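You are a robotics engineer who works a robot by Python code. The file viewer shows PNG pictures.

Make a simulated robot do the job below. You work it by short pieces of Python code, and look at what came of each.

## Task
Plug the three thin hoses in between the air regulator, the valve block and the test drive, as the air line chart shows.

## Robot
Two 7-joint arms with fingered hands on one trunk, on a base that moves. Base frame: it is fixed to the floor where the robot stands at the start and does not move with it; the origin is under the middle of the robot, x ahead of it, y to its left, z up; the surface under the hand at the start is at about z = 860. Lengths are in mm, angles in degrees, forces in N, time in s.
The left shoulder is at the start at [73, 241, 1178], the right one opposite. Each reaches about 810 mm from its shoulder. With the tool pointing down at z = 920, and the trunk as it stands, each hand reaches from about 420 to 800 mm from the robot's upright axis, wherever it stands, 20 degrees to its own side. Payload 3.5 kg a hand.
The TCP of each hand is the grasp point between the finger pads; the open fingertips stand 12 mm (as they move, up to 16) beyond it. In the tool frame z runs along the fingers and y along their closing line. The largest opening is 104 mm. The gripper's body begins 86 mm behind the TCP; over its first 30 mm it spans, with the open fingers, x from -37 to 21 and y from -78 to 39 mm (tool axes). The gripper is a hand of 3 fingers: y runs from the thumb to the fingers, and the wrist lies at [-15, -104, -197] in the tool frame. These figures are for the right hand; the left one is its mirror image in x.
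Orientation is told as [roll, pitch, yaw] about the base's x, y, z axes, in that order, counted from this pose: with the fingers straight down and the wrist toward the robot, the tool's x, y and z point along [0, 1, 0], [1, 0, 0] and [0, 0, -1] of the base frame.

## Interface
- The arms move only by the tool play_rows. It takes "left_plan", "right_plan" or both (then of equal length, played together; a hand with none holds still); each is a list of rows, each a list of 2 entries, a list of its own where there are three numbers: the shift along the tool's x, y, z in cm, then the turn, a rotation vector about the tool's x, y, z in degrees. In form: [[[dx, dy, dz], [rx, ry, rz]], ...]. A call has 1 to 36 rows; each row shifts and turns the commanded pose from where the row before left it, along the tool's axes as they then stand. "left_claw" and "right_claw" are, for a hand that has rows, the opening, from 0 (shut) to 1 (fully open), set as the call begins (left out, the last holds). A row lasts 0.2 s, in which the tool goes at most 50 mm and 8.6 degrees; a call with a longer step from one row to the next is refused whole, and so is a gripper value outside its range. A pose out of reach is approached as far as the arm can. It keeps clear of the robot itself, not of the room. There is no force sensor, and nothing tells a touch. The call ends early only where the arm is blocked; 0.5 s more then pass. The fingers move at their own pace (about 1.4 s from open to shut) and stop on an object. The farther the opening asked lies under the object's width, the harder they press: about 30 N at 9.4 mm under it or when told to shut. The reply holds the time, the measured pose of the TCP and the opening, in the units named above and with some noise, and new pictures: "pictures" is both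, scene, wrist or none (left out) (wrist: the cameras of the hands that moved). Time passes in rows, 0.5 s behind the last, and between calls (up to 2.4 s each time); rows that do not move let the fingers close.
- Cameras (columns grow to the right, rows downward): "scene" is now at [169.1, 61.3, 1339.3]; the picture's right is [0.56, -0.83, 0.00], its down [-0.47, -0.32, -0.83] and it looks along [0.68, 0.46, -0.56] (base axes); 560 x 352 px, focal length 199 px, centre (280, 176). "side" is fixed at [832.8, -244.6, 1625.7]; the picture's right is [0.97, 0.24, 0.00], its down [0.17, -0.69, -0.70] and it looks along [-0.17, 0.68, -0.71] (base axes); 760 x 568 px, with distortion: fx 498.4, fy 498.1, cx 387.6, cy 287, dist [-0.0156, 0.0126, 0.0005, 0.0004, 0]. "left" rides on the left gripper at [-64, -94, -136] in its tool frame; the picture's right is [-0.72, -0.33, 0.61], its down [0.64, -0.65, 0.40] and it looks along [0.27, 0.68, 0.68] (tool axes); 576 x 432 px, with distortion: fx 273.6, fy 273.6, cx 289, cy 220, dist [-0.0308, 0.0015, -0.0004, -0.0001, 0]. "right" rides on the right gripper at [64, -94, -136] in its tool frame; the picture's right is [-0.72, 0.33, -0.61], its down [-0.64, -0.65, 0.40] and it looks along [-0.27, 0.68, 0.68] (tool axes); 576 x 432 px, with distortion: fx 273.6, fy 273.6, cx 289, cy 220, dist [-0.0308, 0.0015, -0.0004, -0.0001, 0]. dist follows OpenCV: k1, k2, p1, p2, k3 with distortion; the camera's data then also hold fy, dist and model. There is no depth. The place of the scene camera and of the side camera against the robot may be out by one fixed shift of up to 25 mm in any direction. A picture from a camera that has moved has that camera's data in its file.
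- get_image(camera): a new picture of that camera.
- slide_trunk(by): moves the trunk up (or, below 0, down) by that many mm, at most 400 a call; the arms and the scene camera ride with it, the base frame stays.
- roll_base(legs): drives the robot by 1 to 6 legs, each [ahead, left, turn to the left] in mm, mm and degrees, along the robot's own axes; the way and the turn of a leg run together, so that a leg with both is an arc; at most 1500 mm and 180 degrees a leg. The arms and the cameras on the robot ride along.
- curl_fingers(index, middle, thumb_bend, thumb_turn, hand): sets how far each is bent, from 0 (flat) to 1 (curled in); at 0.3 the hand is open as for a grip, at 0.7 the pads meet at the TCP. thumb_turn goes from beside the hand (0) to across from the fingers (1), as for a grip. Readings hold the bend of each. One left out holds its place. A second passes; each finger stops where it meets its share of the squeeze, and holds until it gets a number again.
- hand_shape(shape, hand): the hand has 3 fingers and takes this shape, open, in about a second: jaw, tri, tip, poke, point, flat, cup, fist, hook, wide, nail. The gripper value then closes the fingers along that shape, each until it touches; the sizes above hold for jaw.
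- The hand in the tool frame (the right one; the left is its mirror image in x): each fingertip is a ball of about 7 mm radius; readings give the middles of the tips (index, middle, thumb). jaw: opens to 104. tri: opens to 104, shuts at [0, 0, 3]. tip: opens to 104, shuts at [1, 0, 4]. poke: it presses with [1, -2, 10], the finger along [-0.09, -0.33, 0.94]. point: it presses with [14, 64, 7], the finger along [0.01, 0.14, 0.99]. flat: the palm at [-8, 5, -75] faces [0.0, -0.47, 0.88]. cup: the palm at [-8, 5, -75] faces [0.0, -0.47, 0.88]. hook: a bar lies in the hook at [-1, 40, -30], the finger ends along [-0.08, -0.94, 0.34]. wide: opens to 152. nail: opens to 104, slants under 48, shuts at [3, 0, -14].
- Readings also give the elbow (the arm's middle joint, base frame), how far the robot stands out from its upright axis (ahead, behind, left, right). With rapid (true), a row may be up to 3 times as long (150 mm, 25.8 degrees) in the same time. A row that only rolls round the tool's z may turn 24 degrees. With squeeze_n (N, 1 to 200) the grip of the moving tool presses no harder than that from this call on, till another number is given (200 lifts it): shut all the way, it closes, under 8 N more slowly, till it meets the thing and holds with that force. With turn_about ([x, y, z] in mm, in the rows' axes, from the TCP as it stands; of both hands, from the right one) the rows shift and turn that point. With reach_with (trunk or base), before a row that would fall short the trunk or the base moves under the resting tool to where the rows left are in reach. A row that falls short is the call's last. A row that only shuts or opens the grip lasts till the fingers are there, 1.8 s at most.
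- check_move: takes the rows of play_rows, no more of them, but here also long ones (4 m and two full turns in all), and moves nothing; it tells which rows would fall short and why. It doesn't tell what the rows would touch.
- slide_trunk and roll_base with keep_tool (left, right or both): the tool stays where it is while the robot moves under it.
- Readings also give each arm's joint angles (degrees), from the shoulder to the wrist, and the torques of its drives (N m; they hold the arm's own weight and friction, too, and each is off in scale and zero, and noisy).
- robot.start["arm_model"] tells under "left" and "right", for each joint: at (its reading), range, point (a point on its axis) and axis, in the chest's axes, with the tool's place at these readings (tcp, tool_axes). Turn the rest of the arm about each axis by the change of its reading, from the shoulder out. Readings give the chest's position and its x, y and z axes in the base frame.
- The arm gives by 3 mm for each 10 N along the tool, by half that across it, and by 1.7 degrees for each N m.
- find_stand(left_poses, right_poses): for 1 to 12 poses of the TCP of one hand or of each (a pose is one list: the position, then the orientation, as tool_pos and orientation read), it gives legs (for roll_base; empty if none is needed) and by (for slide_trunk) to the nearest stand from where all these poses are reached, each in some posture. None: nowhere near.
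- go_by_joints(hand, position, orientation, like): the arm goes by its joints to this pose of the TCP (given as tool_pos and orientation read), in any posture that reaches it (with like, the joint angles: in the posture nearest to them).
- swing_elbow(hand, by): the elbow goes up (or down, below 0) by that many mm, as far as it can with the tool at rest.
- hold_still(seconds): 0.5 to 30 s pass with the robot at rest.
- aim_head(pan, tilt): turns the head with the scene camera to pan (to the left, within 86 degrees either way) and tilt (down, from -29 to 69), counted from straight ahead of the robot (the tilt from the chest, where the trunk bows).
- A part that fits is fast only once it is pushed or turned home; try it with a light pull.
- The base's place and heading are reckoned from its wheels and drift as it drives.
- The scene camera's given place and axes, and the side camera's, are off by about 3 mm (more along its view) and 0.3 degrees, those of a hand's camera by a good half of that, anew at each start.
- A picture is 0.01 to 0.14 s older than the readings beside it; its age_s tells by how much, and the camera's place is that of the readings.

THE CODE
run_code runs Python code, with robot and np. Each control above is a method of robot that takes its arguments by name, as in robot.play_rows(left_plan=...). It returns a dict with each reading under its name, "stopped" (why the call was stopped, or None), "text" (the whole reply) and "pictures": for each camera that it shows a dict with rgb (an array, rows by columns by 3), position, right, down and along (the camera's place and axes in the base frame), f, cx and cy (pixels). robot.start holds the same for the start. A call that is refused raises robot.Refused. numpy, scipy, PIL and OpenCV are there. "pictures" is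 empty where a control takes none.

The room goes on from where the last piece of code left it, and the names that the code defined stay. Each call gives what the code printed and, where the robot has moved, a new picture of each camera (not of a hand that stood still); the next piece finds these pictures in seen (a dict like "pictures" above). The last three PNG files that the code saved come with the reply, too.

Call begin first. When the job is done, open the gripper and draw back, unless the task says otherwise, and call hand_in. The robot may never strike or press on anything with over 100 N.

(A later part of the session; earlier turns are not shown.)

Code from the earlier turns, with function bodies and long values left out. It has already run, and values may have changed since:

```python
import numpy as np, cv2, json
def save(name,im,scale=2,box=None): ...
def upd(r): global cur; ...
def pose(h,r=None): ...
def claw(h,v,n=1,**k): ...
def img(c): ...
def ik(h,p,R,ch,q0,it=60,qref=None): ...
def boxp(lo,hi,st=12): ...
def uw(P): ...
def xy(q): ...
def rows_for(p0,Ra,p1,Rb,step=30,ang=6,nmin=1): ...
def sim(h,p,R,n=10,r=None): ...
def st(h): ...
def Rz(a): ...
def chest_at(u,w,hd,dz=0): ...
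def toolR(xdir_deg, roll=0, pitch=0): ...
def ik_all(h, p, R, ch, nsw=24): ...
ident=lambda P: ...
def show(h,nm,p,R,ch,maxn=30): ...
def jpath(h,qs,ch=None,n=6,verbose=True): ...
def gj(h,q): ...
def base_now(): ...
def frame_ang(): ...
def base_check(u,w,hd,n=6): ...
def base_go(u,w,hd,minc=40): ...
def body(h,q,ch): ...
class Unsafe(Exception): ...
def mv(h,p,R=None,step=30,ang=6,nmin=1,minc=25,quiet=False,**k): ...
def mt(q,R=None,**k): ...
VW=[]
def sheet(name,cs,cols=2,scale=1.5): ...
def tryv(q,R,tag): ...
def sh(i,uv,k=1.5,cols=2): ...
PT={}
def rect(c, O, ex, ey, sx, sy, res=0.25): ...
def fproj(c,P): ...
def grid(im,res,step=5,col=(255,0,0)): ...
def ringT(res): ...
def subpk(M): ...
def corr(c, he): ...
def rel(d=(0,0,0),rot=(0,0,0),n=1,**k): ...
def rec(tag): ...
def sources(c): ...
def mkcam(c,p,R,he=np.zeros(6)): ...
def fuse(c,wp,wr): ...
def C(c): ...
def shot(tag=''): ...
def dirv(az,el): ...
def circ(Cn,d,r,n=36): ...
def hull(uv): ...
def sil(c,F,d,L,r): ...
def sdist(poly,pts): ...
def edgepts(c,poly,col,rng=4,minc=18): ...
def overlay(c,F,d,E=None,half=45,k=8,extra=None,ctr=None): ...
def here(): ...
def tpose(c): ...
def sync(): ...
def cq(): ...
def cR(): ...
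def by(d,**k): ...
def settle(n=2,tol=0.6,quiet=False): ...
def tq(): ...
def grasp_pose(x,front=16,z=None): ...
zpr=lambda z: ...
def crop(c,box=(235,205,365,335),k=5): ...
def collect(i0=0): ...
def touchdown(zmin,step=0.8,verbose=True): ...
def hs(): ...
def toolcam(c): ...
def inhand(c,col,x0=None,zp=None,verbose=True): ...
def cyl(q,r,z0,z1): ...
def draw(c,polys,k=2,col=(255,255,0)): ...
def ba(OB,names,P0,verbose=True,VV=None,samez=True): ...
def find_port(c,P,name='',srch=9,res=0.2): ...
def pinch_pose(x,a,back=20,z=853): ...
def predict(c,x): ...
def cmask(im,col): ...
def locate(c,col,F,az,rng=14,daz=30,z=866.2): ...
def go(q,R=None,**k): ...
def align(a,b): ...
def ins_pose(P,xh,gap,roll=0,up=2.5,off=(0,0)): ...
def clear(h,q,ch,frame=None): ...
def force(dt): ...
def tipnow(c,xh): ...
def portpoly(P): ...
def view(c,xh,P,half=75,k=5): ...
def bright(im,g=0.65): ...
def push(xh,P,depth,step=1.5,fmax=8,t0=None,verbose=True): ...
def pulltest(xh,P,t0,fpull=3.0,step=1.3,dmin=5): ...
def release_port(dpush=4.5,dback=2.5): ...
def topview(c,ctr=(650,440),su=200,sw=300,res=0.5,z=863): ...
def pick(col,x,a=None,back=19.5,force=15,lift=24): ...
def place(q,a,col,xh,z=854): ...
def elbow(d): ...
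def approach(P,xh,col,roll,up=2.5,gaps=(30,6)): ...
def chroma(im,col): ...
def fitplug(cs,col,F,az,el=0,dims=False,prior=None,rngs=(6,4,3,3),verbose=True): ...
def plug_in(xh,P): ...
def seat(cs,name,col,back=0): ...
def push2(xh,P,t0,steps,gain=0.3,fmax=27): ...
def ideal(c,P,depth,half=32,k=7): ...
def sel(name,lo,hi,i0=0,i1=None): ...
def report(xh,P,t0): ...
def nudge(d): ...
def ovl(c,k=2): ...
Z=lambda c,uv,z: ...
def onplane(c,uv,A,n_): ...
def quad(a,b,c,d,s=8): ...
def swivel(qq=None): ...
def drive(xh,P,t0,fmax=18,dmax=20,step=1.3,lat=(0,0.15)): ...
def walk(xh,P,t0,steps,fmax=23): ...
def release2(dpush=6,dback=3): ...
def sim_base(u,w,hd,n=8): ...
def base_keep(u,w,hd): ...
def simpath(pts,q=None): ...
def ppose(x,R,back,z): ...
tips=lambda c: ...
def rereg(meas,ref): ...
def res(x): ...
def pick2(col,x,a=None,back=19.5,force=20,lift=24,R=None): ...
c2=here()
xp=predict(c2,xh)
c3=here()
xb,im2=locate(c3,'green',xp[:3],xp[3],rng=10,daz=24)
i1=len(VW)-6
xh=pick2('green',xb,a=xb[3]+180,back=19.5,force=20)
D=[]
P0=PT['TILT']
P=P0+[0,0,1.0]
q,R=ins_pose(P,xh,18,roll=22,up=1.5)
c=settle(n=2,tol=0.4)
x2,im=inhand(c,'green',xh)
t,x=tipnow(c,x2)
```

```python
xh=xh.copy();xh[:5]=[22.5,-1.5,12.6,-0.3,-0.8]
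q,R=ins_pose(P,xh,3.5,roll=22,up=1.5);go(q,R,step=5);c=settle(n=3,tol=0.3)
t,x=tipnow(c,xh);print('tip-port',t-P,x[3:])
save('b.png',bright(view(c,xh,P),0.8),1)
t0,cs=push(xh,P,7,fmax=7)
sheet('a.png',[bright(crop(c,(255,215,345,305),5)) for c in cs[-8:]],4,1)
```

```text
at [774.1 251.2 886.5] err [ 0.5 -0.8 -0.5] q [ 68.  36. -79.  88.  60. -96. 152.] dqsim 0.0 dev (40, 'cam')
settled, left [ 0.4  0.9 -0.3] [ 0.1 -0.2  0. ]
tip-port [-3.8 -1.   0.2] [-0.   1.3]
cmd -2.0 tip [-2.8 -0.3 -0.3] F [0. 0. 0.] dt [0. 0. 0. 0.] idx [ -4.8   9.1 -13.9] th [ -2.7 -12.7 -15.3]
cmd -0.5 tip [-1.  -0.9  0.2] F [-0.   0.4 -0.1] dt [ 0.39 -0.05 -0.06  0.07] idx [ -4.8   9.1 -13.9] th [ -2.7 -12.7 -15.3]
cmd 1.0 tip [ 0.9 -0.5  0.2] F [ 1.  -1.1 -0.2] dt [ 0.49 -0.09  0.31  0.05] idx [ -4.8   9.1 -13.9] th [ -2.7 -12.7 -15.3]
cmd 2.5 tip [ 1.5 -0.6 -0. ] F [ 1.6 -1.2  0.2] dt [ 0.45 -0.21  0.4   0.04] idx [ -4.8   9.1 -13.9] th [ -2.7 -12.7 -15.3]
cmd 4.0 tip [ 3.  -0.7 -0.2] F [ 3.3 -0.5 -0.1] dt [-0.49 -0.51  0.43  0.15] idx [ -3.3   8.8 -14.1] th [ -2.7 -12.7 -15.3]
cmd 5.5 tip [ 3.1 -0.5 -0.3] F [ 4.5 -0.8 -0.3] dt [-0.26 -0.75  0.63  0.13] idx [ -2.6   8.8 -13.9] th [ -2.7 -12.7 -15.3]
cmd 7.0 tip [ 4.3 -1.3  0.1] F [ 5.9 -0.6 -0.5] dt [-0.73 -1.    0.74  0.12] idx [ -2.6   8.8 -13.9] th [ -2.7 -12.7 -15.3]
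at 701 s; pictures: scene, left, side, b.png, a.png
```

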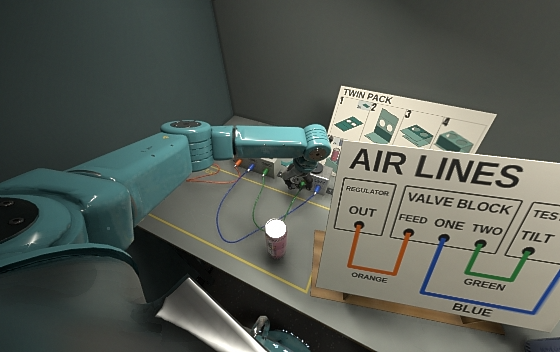

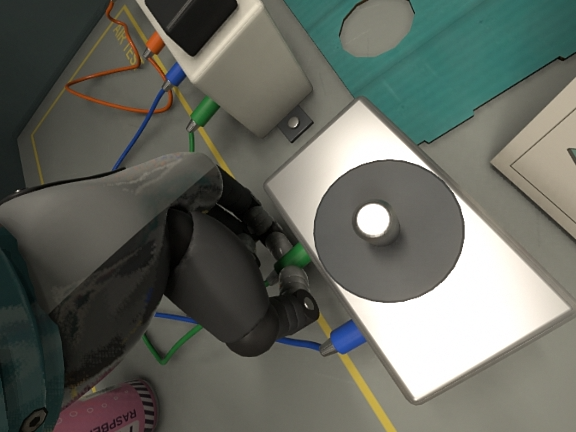

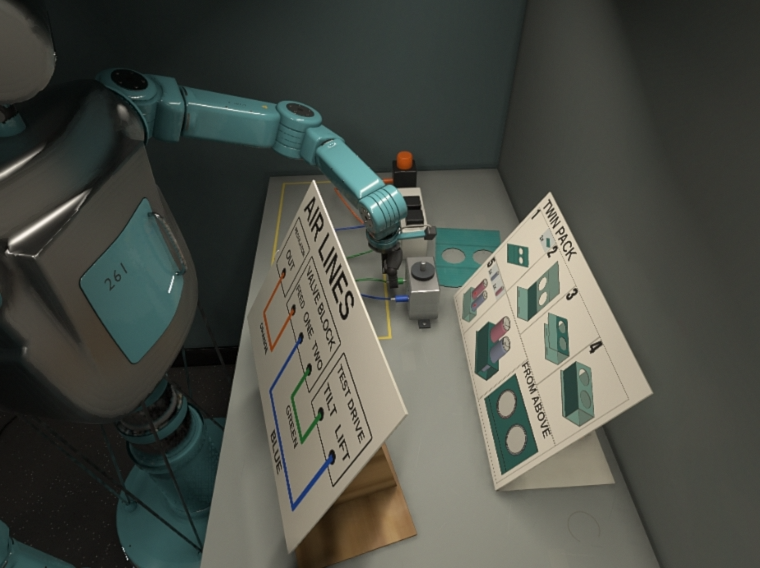

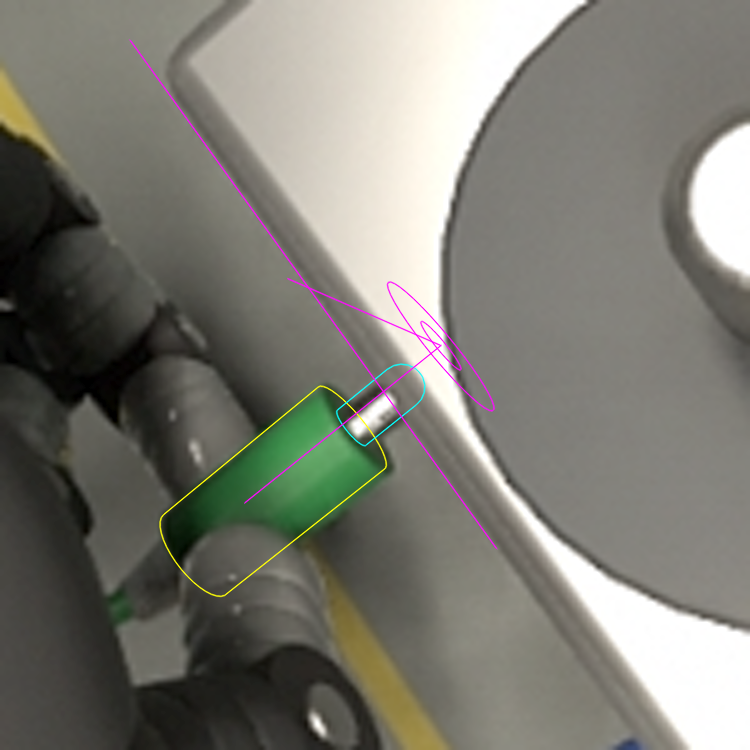

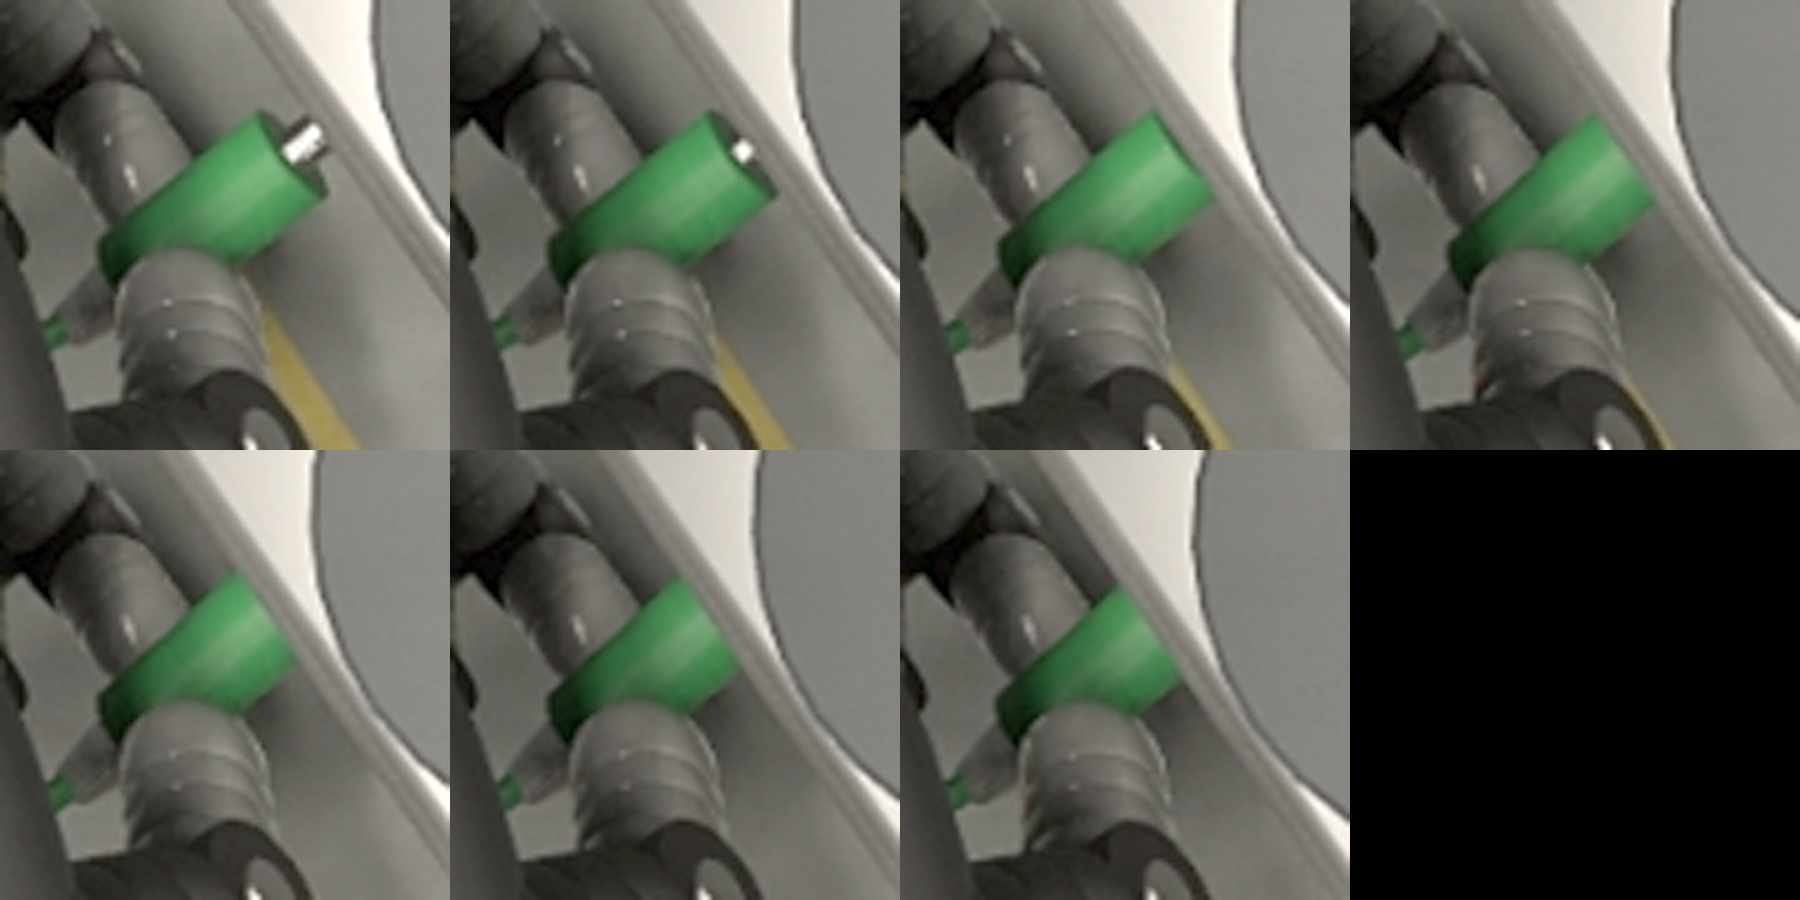

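```python
cs,snap=drive(xh,P,t0,fmax=17.5,lat=(0.08,0.2))
sheet('a.png',[bright(ideal(c,P0,6.5),0.8) for c in cs[-6:]],3,1)
```

```text
cmd [8.3 0.1 0.2] tip [ 5.2 -0.5  0.2] F [ 6.8 -0.6 -0.2] idx [ -2.6   8.8 -13.9] th [ -2.7 -12.7 -15.3]
cmd [9.6 0.2 0.4] tip [ 6.2 -0.8  0.6] F [ 8.3 -1.5  0.2] idx [ -4.    8.  -13.2] th [ -2.7 -12.7 -15.3]
cmd [10.9  0.2  0.6] tip [ 6.6 -1.1  0.3] F [ 9.8 -1.9  0.1] idx [ -4.    8.  -13.2] th [ -1.5 -13.  -15. ]
cmd [12.2  0.3  0.8] tip [ 8.5 -0.7 -0.9] F [12.2 -2.  -0.1] idx [ -3.9   9.  -13.9] th [ -1.5 -13.  -15. ]
cmd [13.5  0.4  1. ] tip [ 8.4 -0.2 -0.8] F [13.2 -2.4 -0.2] idx [ -3.9   9.  -13.9] th [ -1.5 -13.  -15. ]
cmd [14.8  0.5  1.2] tip [ 9.4 -0.2  0. ] F [13.3 -2.4  0.2] idx [ -3.9   9.  -13.9] th [ -1.5 -13.  -15. ]
cmd [16.1  0.6  1.4] tip [13.  -0.6  0.4] F [ 9.5 -1.8  1.1] idx [ -4.    8.3 -14.1] th [ -1.5 -13.  -15. ]
  force dropped
cmd [17.4  0.6  1.4] tip [13.1 -0.7  0.2] F [11.8 -2.4  0.2] idx [ -4.    8.3 -14.1] th [ -1.5 -13.  -15. ]
cmd [18.7  0.6  1.4] tip [13.3 -0.3 -0. ] F [14.3 -2.1 -0.7] idx [ -4.    8.3 -14.1] th [ -0.3 -12.3 -14.9]
cmd [20.   0.6  1.4] tip [13.5 -0.3 -0. ] F [14.1 -2.   0.1] idx [ -4.3   8.9 -14.6] th [ -0.3 -12.3 -14.9]
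cmd [21.3  0.6  1.4] tip [13.3  0.7  0. ] F [17.9 -2.4  0.5] idx [ -3.3   8.8 -13.8] th [ -0.3 -12.3 -14.9]
at 706 s; pictures: scene, left, side, a.png
```

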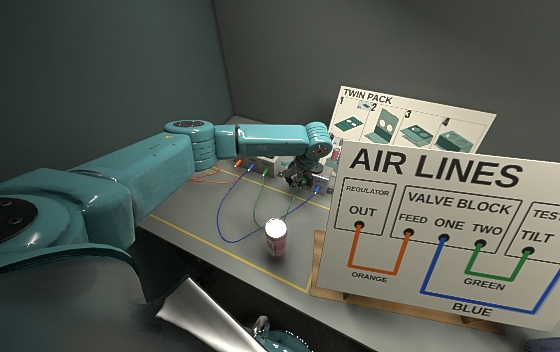

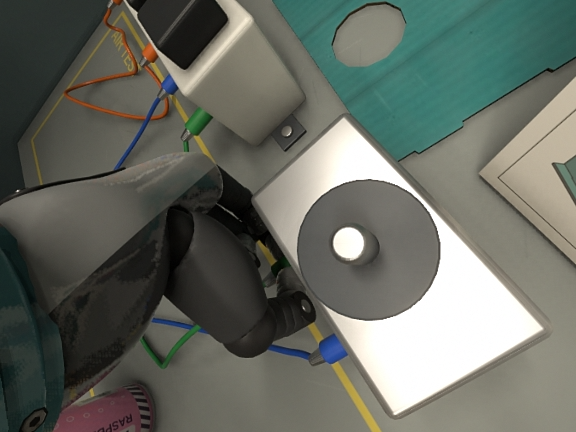

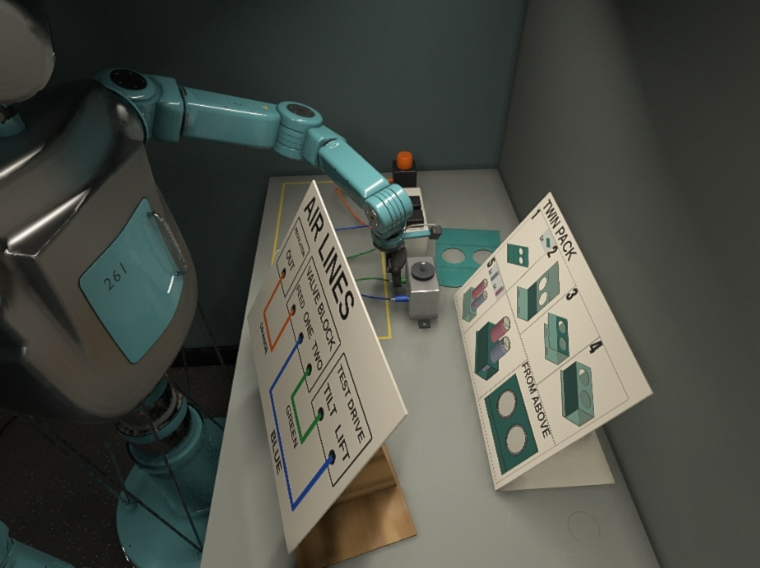

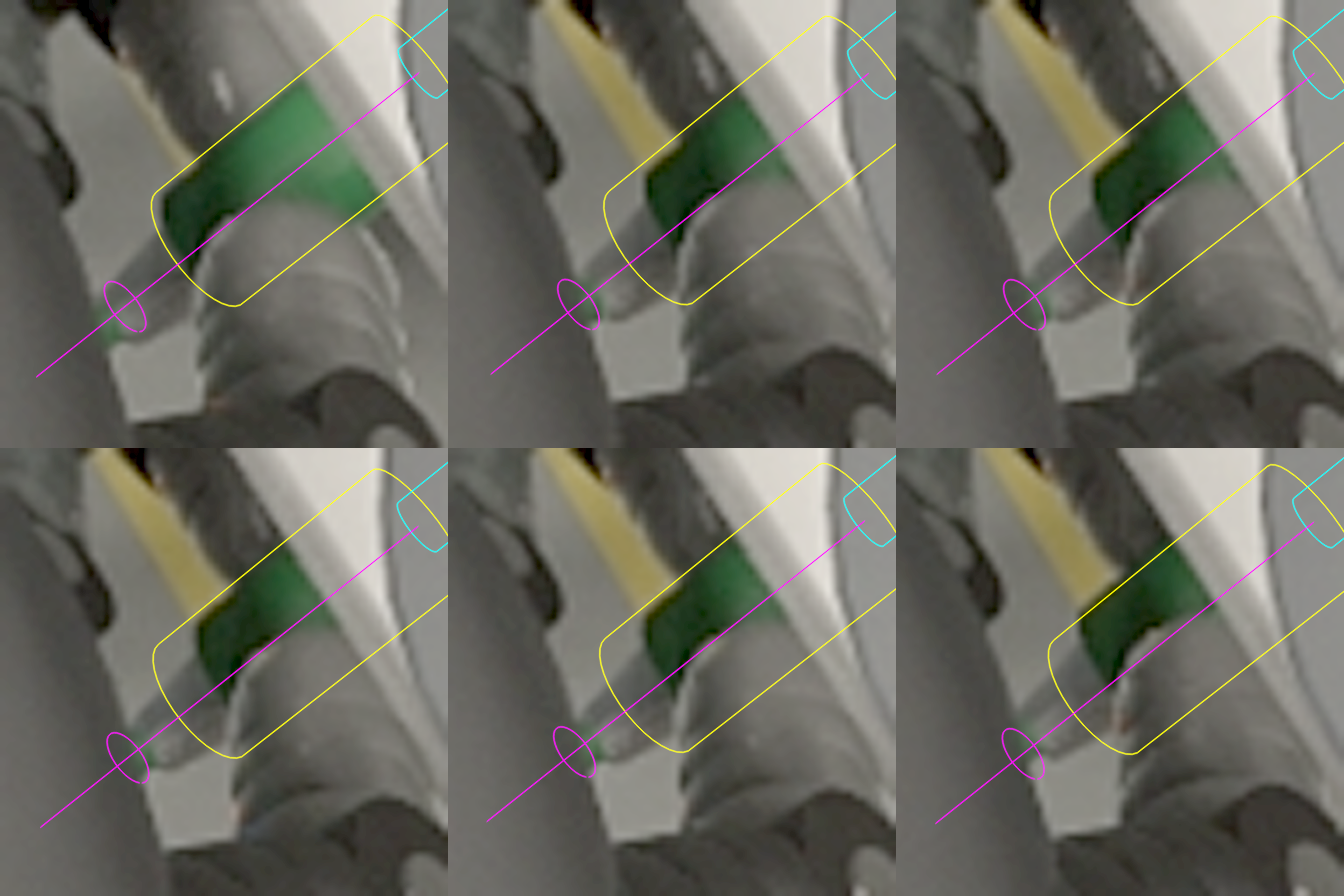

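```python
nudge((-3,0,-0.3));report(xh,P,t0)
nudge((-3,0,-0.5));report(xh,P,t0)
c0=pulltest(xh,P,t0,3.0)
for i in range(3): nudge((2.3,0,0));c1,t,F=report(xh,P,t0)
sheet('b.png',[bright(ideal(c_,P0,10.2),0.8) for c_ in (cs[-2],c0,c1)],3,1)
nudge((-3,0,0));report(xh,P,t0)
claw('left',0.24);hs();zb=-cR()[:,2]
by(zb*8+[-5,0,0],step=5,quiet=True);by(zb*30+[-12,0,0],step=10,quiet=True)
go((748,295,935),toolR(150,15),step=15,minc=35);c1=here()
go((748,315,945),toolR(120,12),step=15,minc=35);c2=here()
ims=seat([c1,c2],'TILT','green');ims+=seat([c1,c2],'LIFT','blue')
sheet('a.png',ims,2,0.8)
```

```text
cmd [18.3  0.6  1.1] tip [12.8 -0.3  0.5] F [13.  -2.2 -0.2] idx [ -3.3   8.8 -13.8] th [ -0.3 -12.3 -14.9]
cmd [15.3  0.6  0.6] tip [12.8  0.1  0.6] F [ 6.8 -0.3  0.9] idx [ -3.3   8.8 -13.8] th [ -0.3 -12.3 -14.9]
cmd 14.0 tip [12.3  0.3  0.9] F [ 4.5 -0.3  2.1]
cmd 12.7 tip [11.6 -0.2  1.1] F [1.3 0.1 2. ]
cmd 11.4 tip [10.6 -0.1  0.7] F [-1.8  0.7  0.8]
cmd 10.1 tip [10.5 -0.   1.2] F [-3.   1.1  1.8]
cmd 8.8 tip [10.4  0.3  1.4] F [-4.6  0.5  0.9]
cmd [11.1  0.6  0.6] tip [10.4  0.2  1. ] F [-0.5 -0.  -0.5] idx [ -4.5   8.7 -13.2] th [ -1.7 -12.6 -15.3]
cmd [13.4  0.6  0.6] tip [11.5  0.5  0.7] F [ 2.2 -0.7 -0.5] idx [ -4.5   8.7 -13.2] th [ -1.7 -12.6 -15.3]
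cmd [15.7  0.6  0.6] tip [12.  -0.1 -0.4] F [ 7.6 -1.1 -0.7] idx [ -3.    9.4 -12.8] th [ -0.9 -11.1 -15.8]
cmd [12.7  0.6  0.6] tip [12.   0.3  0.7] F [ 1.5 -0.6  1.1] idx [ -4.2   9.3 -13.1] th [ -0.9 -11.1 -15.8]
w 25.9 [[-3.6, 19.3, -14.0], [8.0, -3.9, -48.2], [-2.0, -20.0, -15.0]] [0.71, 0.94, 0.5, 1.0]
at [749.4 294.2 935.4] err [ 1.4 -0.8  0.4] q [ 75.  47. -84. 105.  57. -99. 128.] dqsim 0.0 chart (64, 'fore')
at [748.7 314.  945.8] err [ 0.7 -1.   0.8] q [ 78.  56. -88. 113.  52. -87. 101.] dqsim 1.0 chart (84, 'fore')
TILT green front-port [ 0.2 -0.2  0.9] az,el [ 0.6 -5.3] [115, 105]
LIFT blue front-port [-0.4  0.1  0.9] az,el [-2.1 -0.5] [139, 124]
at 717 s; pictures: scene, left, side, b.png, a.png
```

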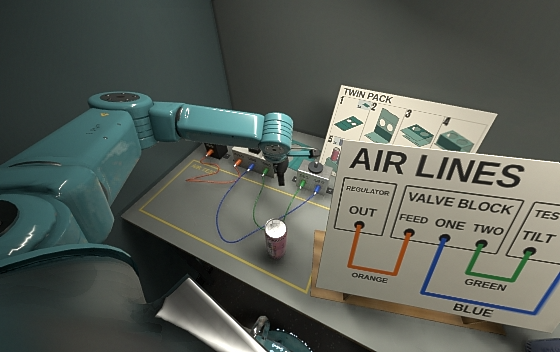

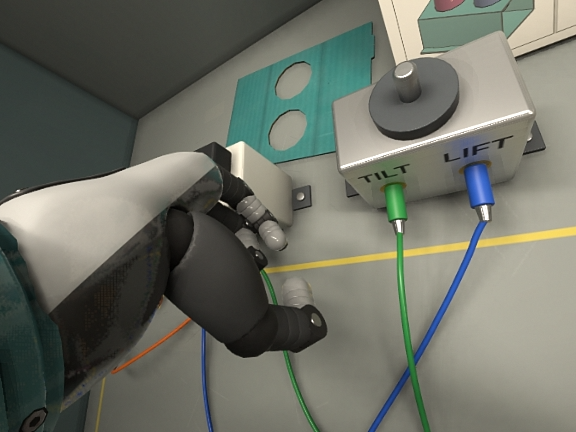

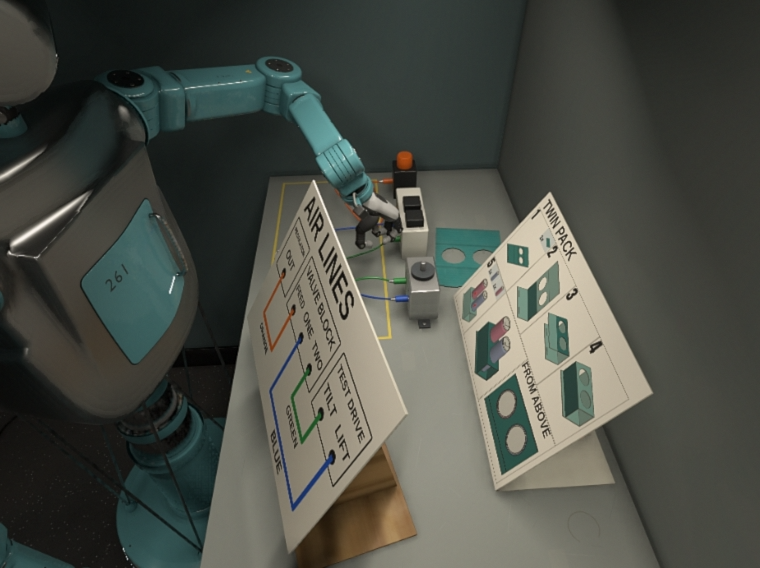

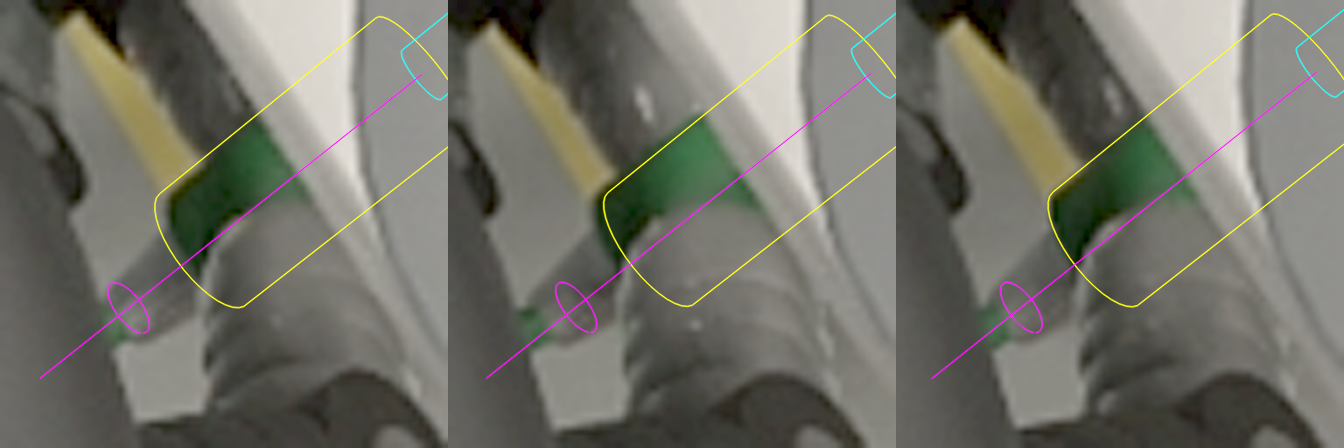

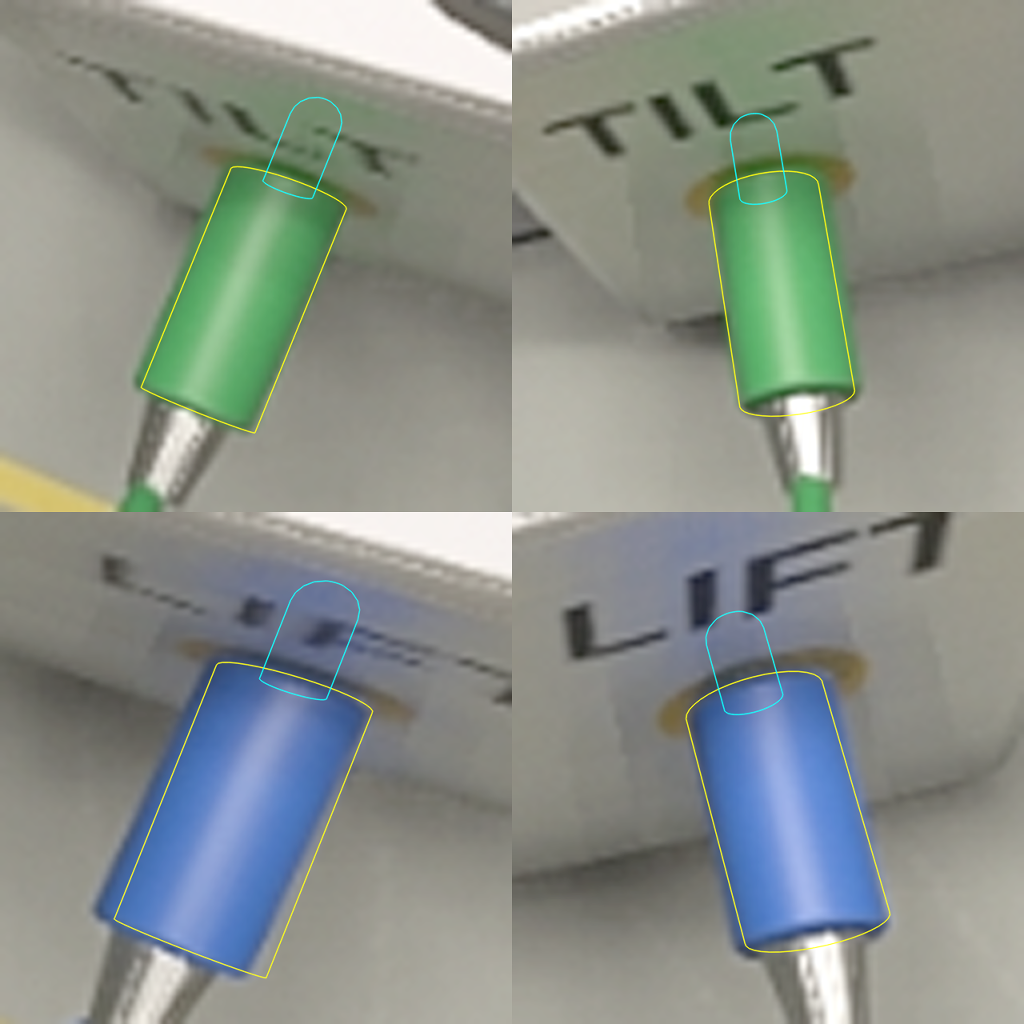

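```python
elbow(-45)
pts=[((740,310,925),toolR(175,18)),((738,450,925),toolR(172,12)),((738,560,930),toolR(172,5))]
simpath(pts)
cv=[]
for p_ in pts[:2]:
    go(*p_,step=15,minc=35);cv.append(here());print(uw(cv[-1]['position']))
def z_(c,k,col):
    uv=np.round(fproj(c,xy(PT[k]+[-8,0,0]))[0]).astype(int)
    im=cv2.copyMakeBorder(c['rgb'],60,60,60,60,cv2.BORDER_CONSTANT);uv=np.clip(uv,0,[575,431])+60
    im=cv2.resize(im[uv[1]-30:uv[1]+30,uv[0]-30:uv[0]+30],None,fx=8,fy=8,interpolation=cv2.INTER_CUBIC)
    im=np.ascontiguousarray(bright(im,0.8));cv2.putText(im,k,(10,30),0,1,(255,255,0),2);return im
sheet('a.png',[z_(cv[0],'LIFT',0),z_(cv[0],'TILT',0),z_(cv[1],'TWO',0),z_(cv[1],'ONE',0),z_(cv[1],'FEED',0),z_(cv[1],'OUT',0)],3,1)
print(swivel())
```

```text
left uwz [748.6 314.2 945.4] o [ 0.1 11.7 48.2] q [ 64.7  54.3 -71.3 113.   46.6 -93.5  95.5] w 26.2 elb [ 552.8  539.  1162.8]
    {'chart': (84, 'fore'), 'poster': (181, 'fing'), 'can': (120, 'hand'), 'can2': (514, 'cam'), 'wall': (125, 'upper'), 'table': (136, 'hand'), 'dev': (116, 'cam')}
[740 310 925] [  59.   45.  -63.  102.   55. -111.  143.] sw 71 0.0 {'chart': (77, 'fore'), 'dev': (75, 'cam')}
[738 450 925] [  56.   64.  -63.  105.   53. -102.  129.] sw 83 0.0 {'wall': (85, 'upper'), 'dev': (76, 'cam')}
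[738 560 930] [ 54.  75. -64. 100.  49. -94. 119.] sw 92 0.0 {'wall': (54, 'upper'), 'dev': (77, 'cam')}
at [739.7 310.9 926.2] err [-0.3  0.9  1.2] q [  60.   45.  -64.  102.   55. -110.  144.] dqsim 1.0 dev (75, 'cam')
[ 799.1  255.2 1082.2]
at [738.3 451.7 925.3] err [0.3 1.7 0.3] q [  57.   65.  -64.  105.   53. -101.  128.] dqsim 0.0 dev (81, 'cam')
[ 792.9  378.1 1076. ]
84
at 724 s; pictures: scene, left, side, a.png
```

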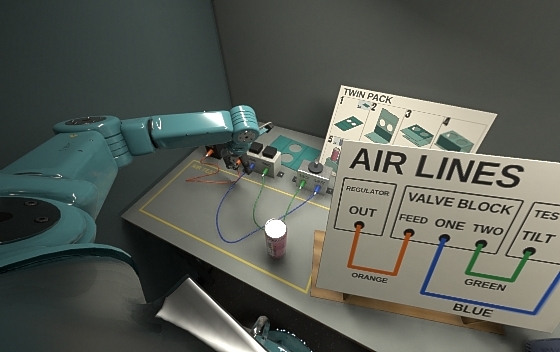

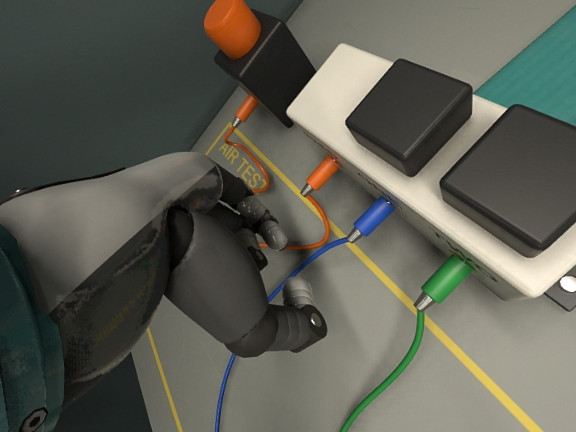

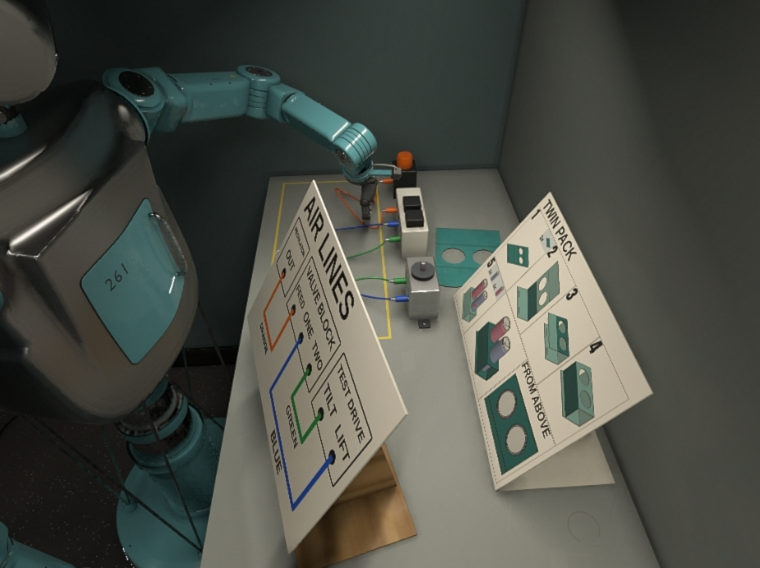

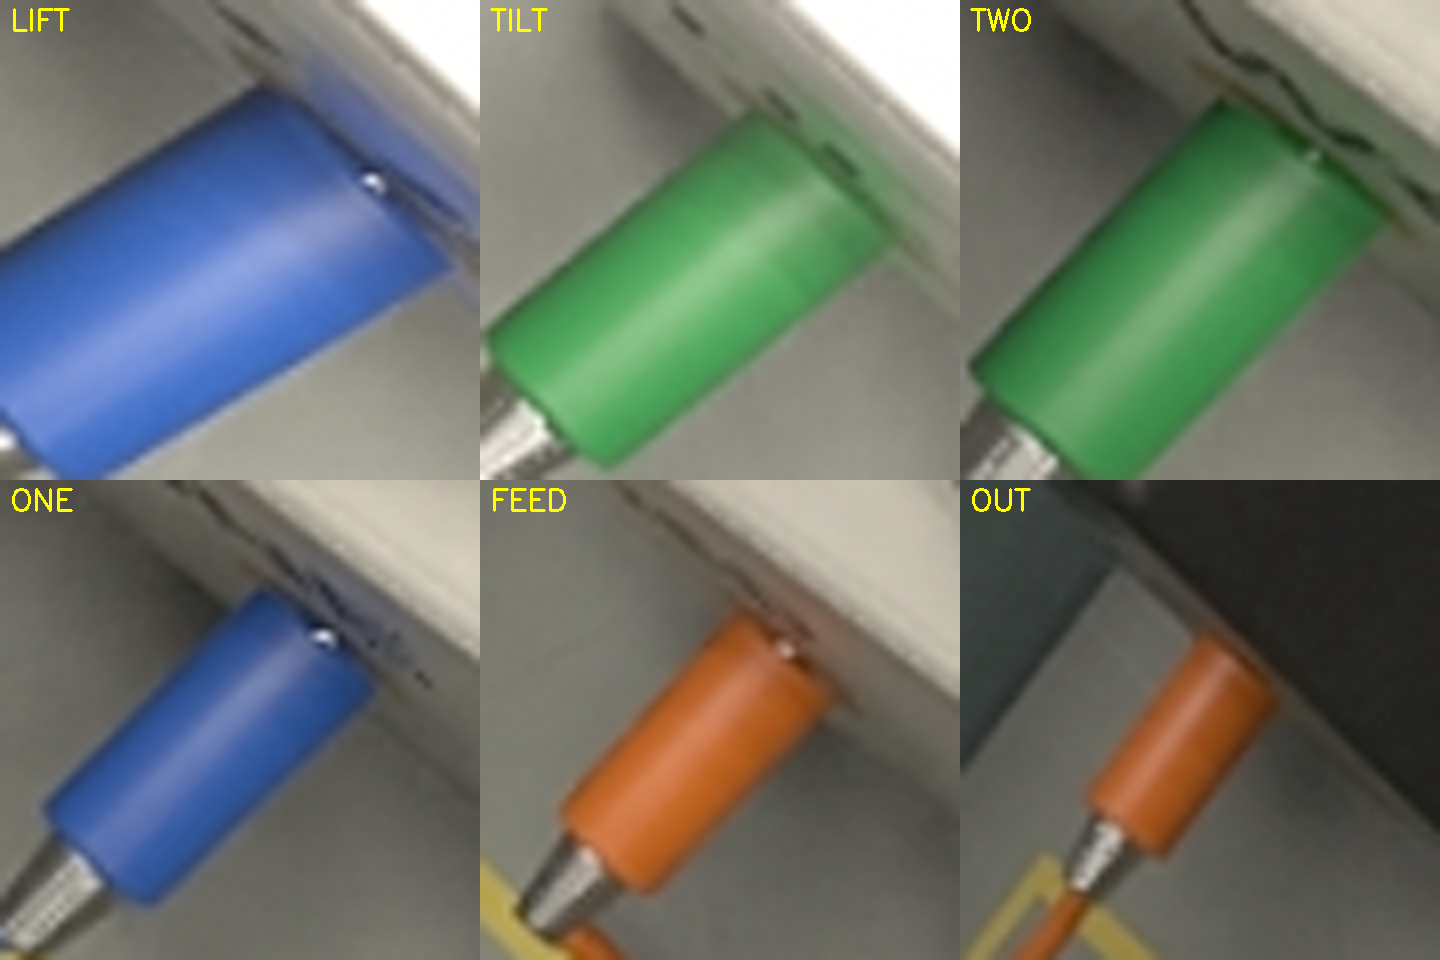

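```python
ims=[];cv2_=[]
def edge(c,k):
    im=rect(c,PT[k]+[-12,0,0],(0,-1,0),(-1,0,0),12,22,0.08);im=np.ascontiguousarray(bright(im,0.8))
    for u in (0,-25): y=int((22-(u+12))/0.08);cv2.line(im,(0,y),(50,y),(255,255,0),1);cv2.line(im,(im.shape[1]-50,y),(im.shape[1],y),(255,255,0),1)
    cv2.putText(im,k,(5,25),0,0.8,(255,255,0),2);return im
for ks,w,roll in ((('FEED',),500,14),(('ONE','TWO'),435,18),(('TILT','LIFT'),255,24)):
    try: go((743,w,925),toolR(180,roll),step=15,minc=35)
    except Unsafe as e: print(e);continue
    c=here();cv2_.append(c);print(uw(c['position']))
    ims+=[edge(c,k) for k in ks]
sheet('a.png',ims,len(ims),1)
```

```text
at [742.3 499.  925.8] err [-0.7 -1.   0.8] q [ 55.  69. -62.  99.  57. -97. 128.] dqsim 1.0 wall (68, 'upper')
[ 807.4  440.1 1078.8]
at [742.1 433.9 925.2] err [-0.9 -1.1  0.2] q [  57.   63.  -62.  102.   59. -100.  134.] dqsim 1.0 dev (84, 'cam')
[ 806.6  384.5 1081.1]
at [743.8 255.3 926.4] err [0.8 0.3 1.4] q [  61.   39.  -64.   98.   58. -108.  151.] dqsim 0.0 chart (61, 'fore')
[ 807.3  221.1 1086.5]
at 729 s; pictures: scene, left, side, a.png
```

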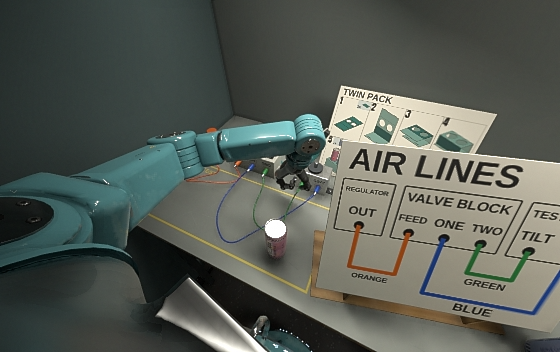

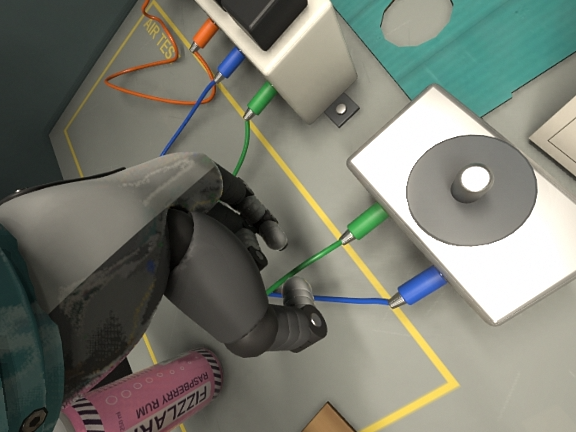

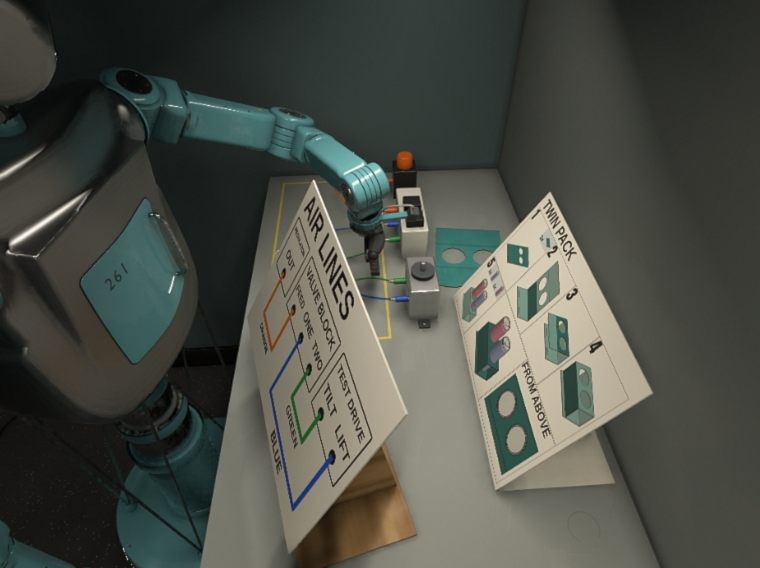

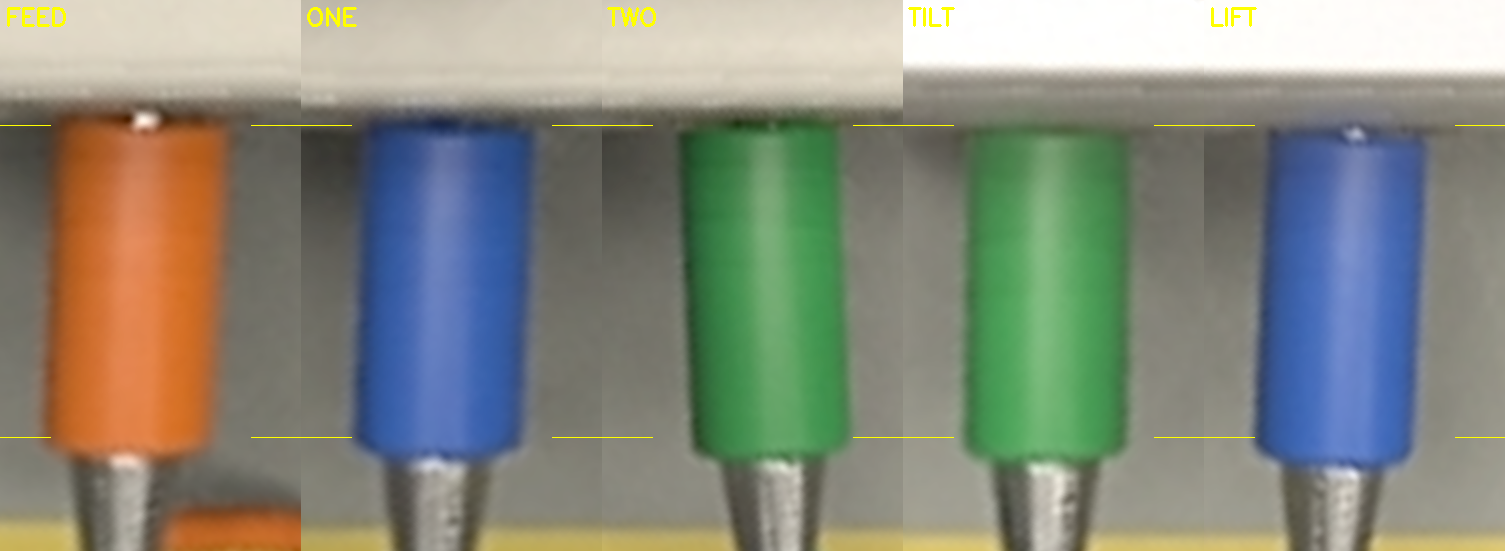

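```python
pts=[((740,330,960),toolR(160,18)),((725,380,1020),toolR(120,12)),((680,390,1090),toolR(90,10))]
simpath(pts)
for p_ in pts[:2]: go(*p_,step=20,minc=40)
elbow(-60)
go(*pts[2],step=20,minc=40)
claw('left',1.0,n=8);upd(robot.hold_still(seconds=3));st('left')
sc=img('scene');sd=img('side')
save('a.png',topview(sc),1)
save('b.png',bright(crop(sd,(300,130,480,350),5),0.8),1)
```

```text
[740 330 960] [  65.   52.  -65.  108.   58. -107.  128.] sw 76 0.0 {'chart': (64, 'fore'), 'dev': (83, 'cam')}
[ 725  380 1020] [ 69.  69. -65. 122.  58. -95.  89.] sw 82 0.0 {'wall': (72, 'upper')}
[ 680  390 1090] [ 74.  83. -58. 132.  73. -86.  58.] sw 83 0.0 {'wall': (37, 'upper')}
at [738.5 331.2 959.5] err [-1.5  1.2 -0.5] q [  68.   53.  -70.  108.   59. -106.  129.] dqsim 4.0 chart (90, 'fore')
at [ 724.5  379.4 1022.3] err [-0.5 -0.6  2.3] q [ 71.  70. -67. 122.  58. -95.  89.] dqsim 2.0 wall (71, 'upper')
left uwz [ 724.1  380.  1022.2] o [ 0.1 12.  48. ] q [  49.8   63.2  -40.5  122.4   52.  -104.3   82.6] w 26.2 elb [ 505.6  579.7 1167.9]
    {'chart': (104, 'cam'), 'poster': (263, 'fing'), 'can': (163, 'fing'), 'can2': (594, 'cam'), 'wall': (83, 'upper'), 'table': (213, 'hand'), 'dev': (198, 'cam')}
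at [ 681.   391.3 1089.7] err [ 1.   1.3 -0.3] q [ 50.  80. -31. 132.  71. -91.  56.] dqsim 0.0 wall (40, 'upper')
left uwz [ 681.4  391.5 1089.3] o [-0.  10.1 17.9] q [ 49.6  79.6 -31.  132.3  71.  -90.9  56.3] w 91.6 elb [ 453.7  622.4 1225. ]
    {'chart': (135, 'cam'), 'poster': (329, 'fing'), 'can': (174, 'fing'), 'can2': (644, 'cam'), 'wall': (40, 'upper'), 'table': (280, 'hand'), 'dev': (305, 'cam')}
at 746 s; pictures: scene, left, side, a.png, b.png
```

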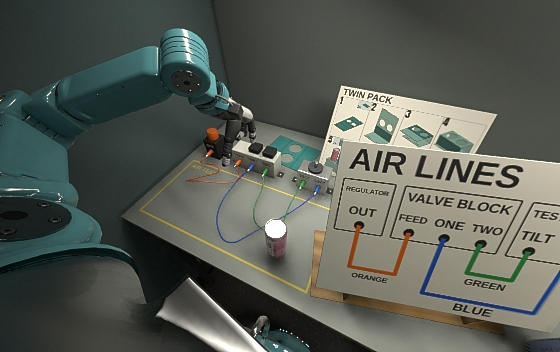

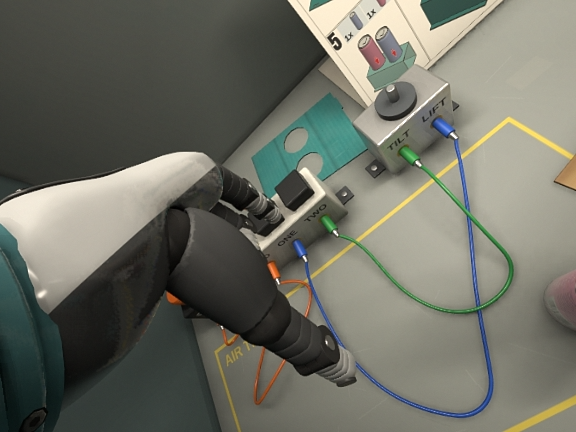

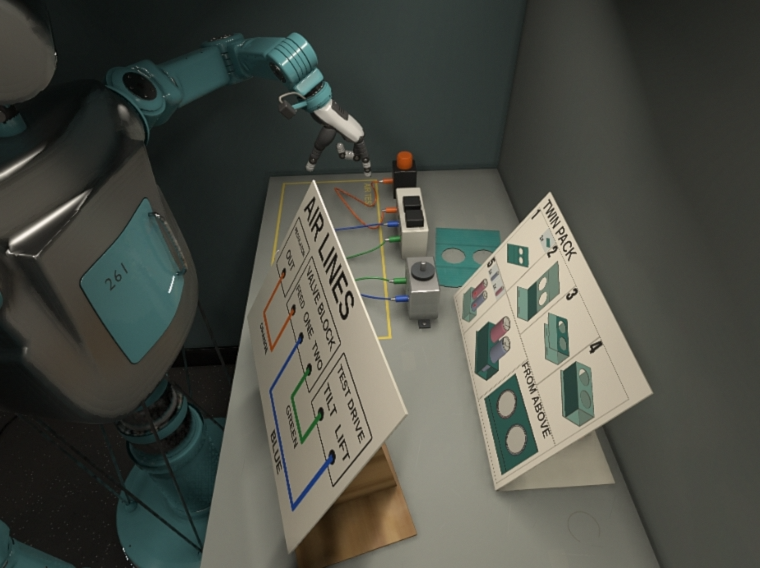

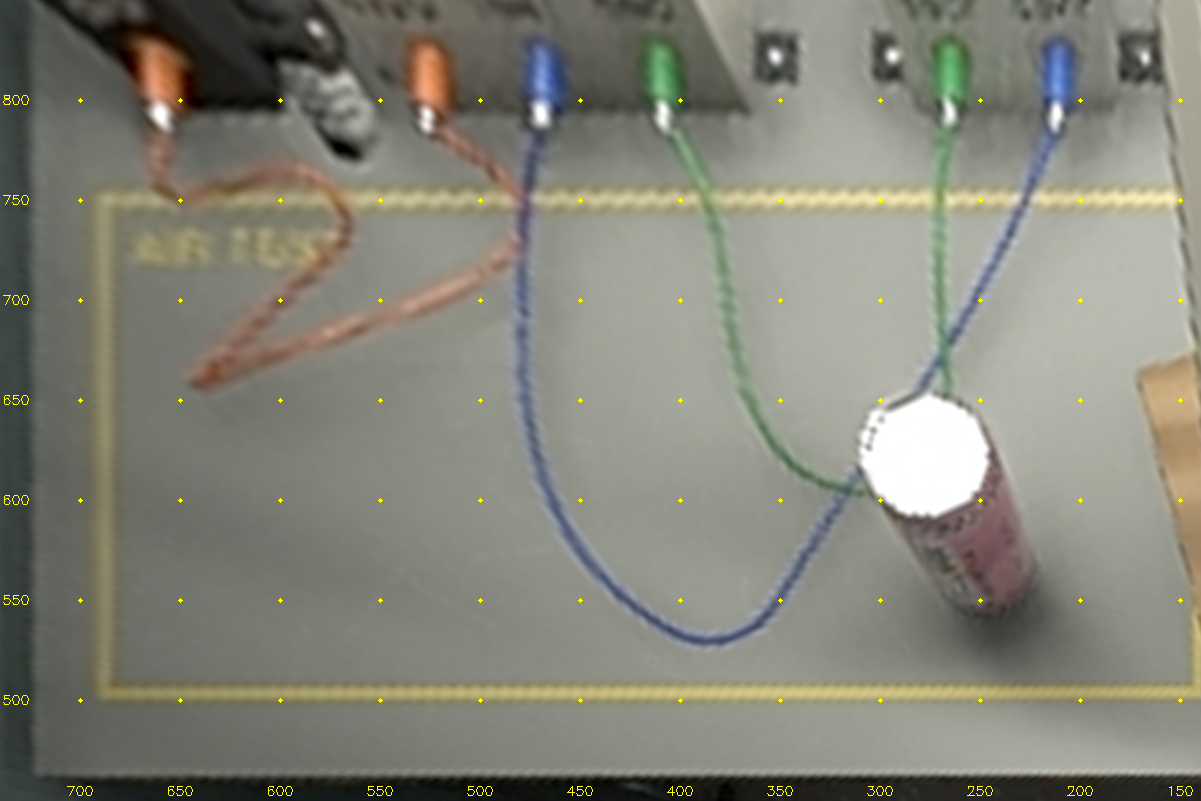

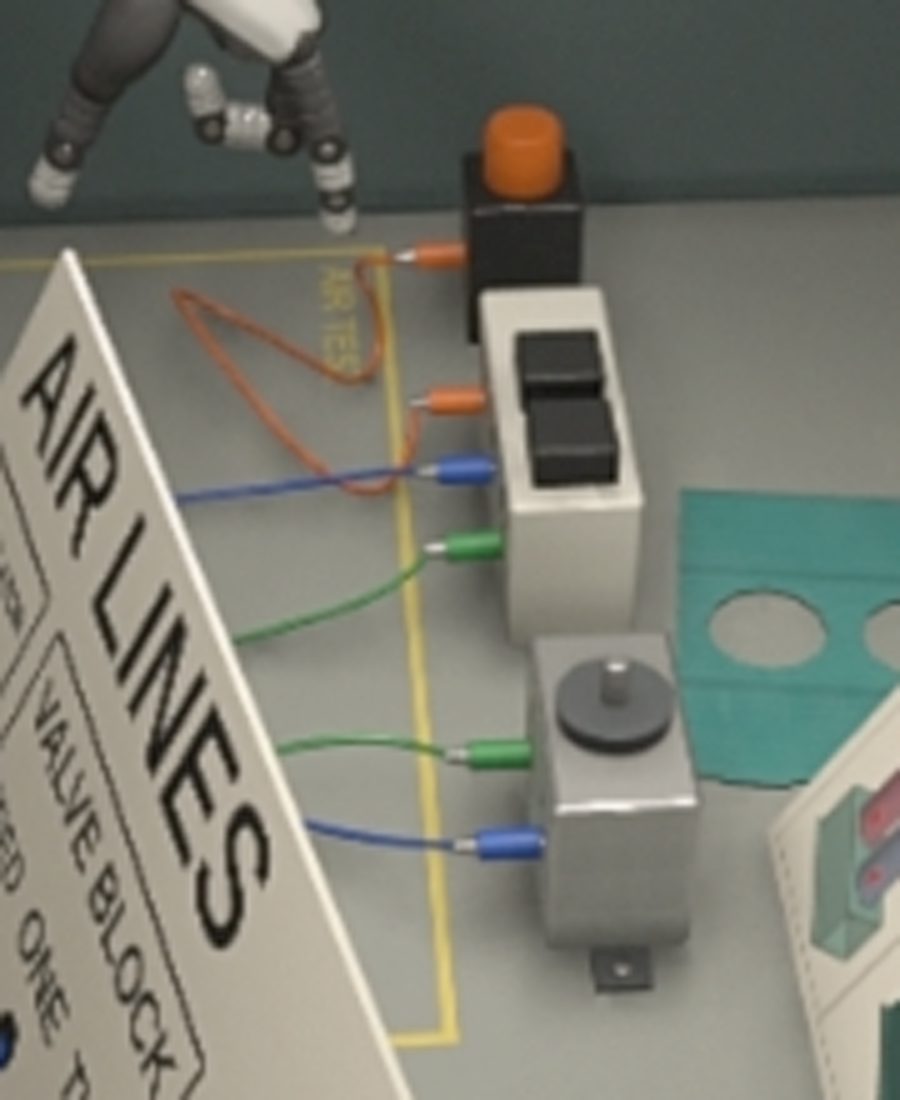

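Request:
hand_in()

```text
Handed in.
```

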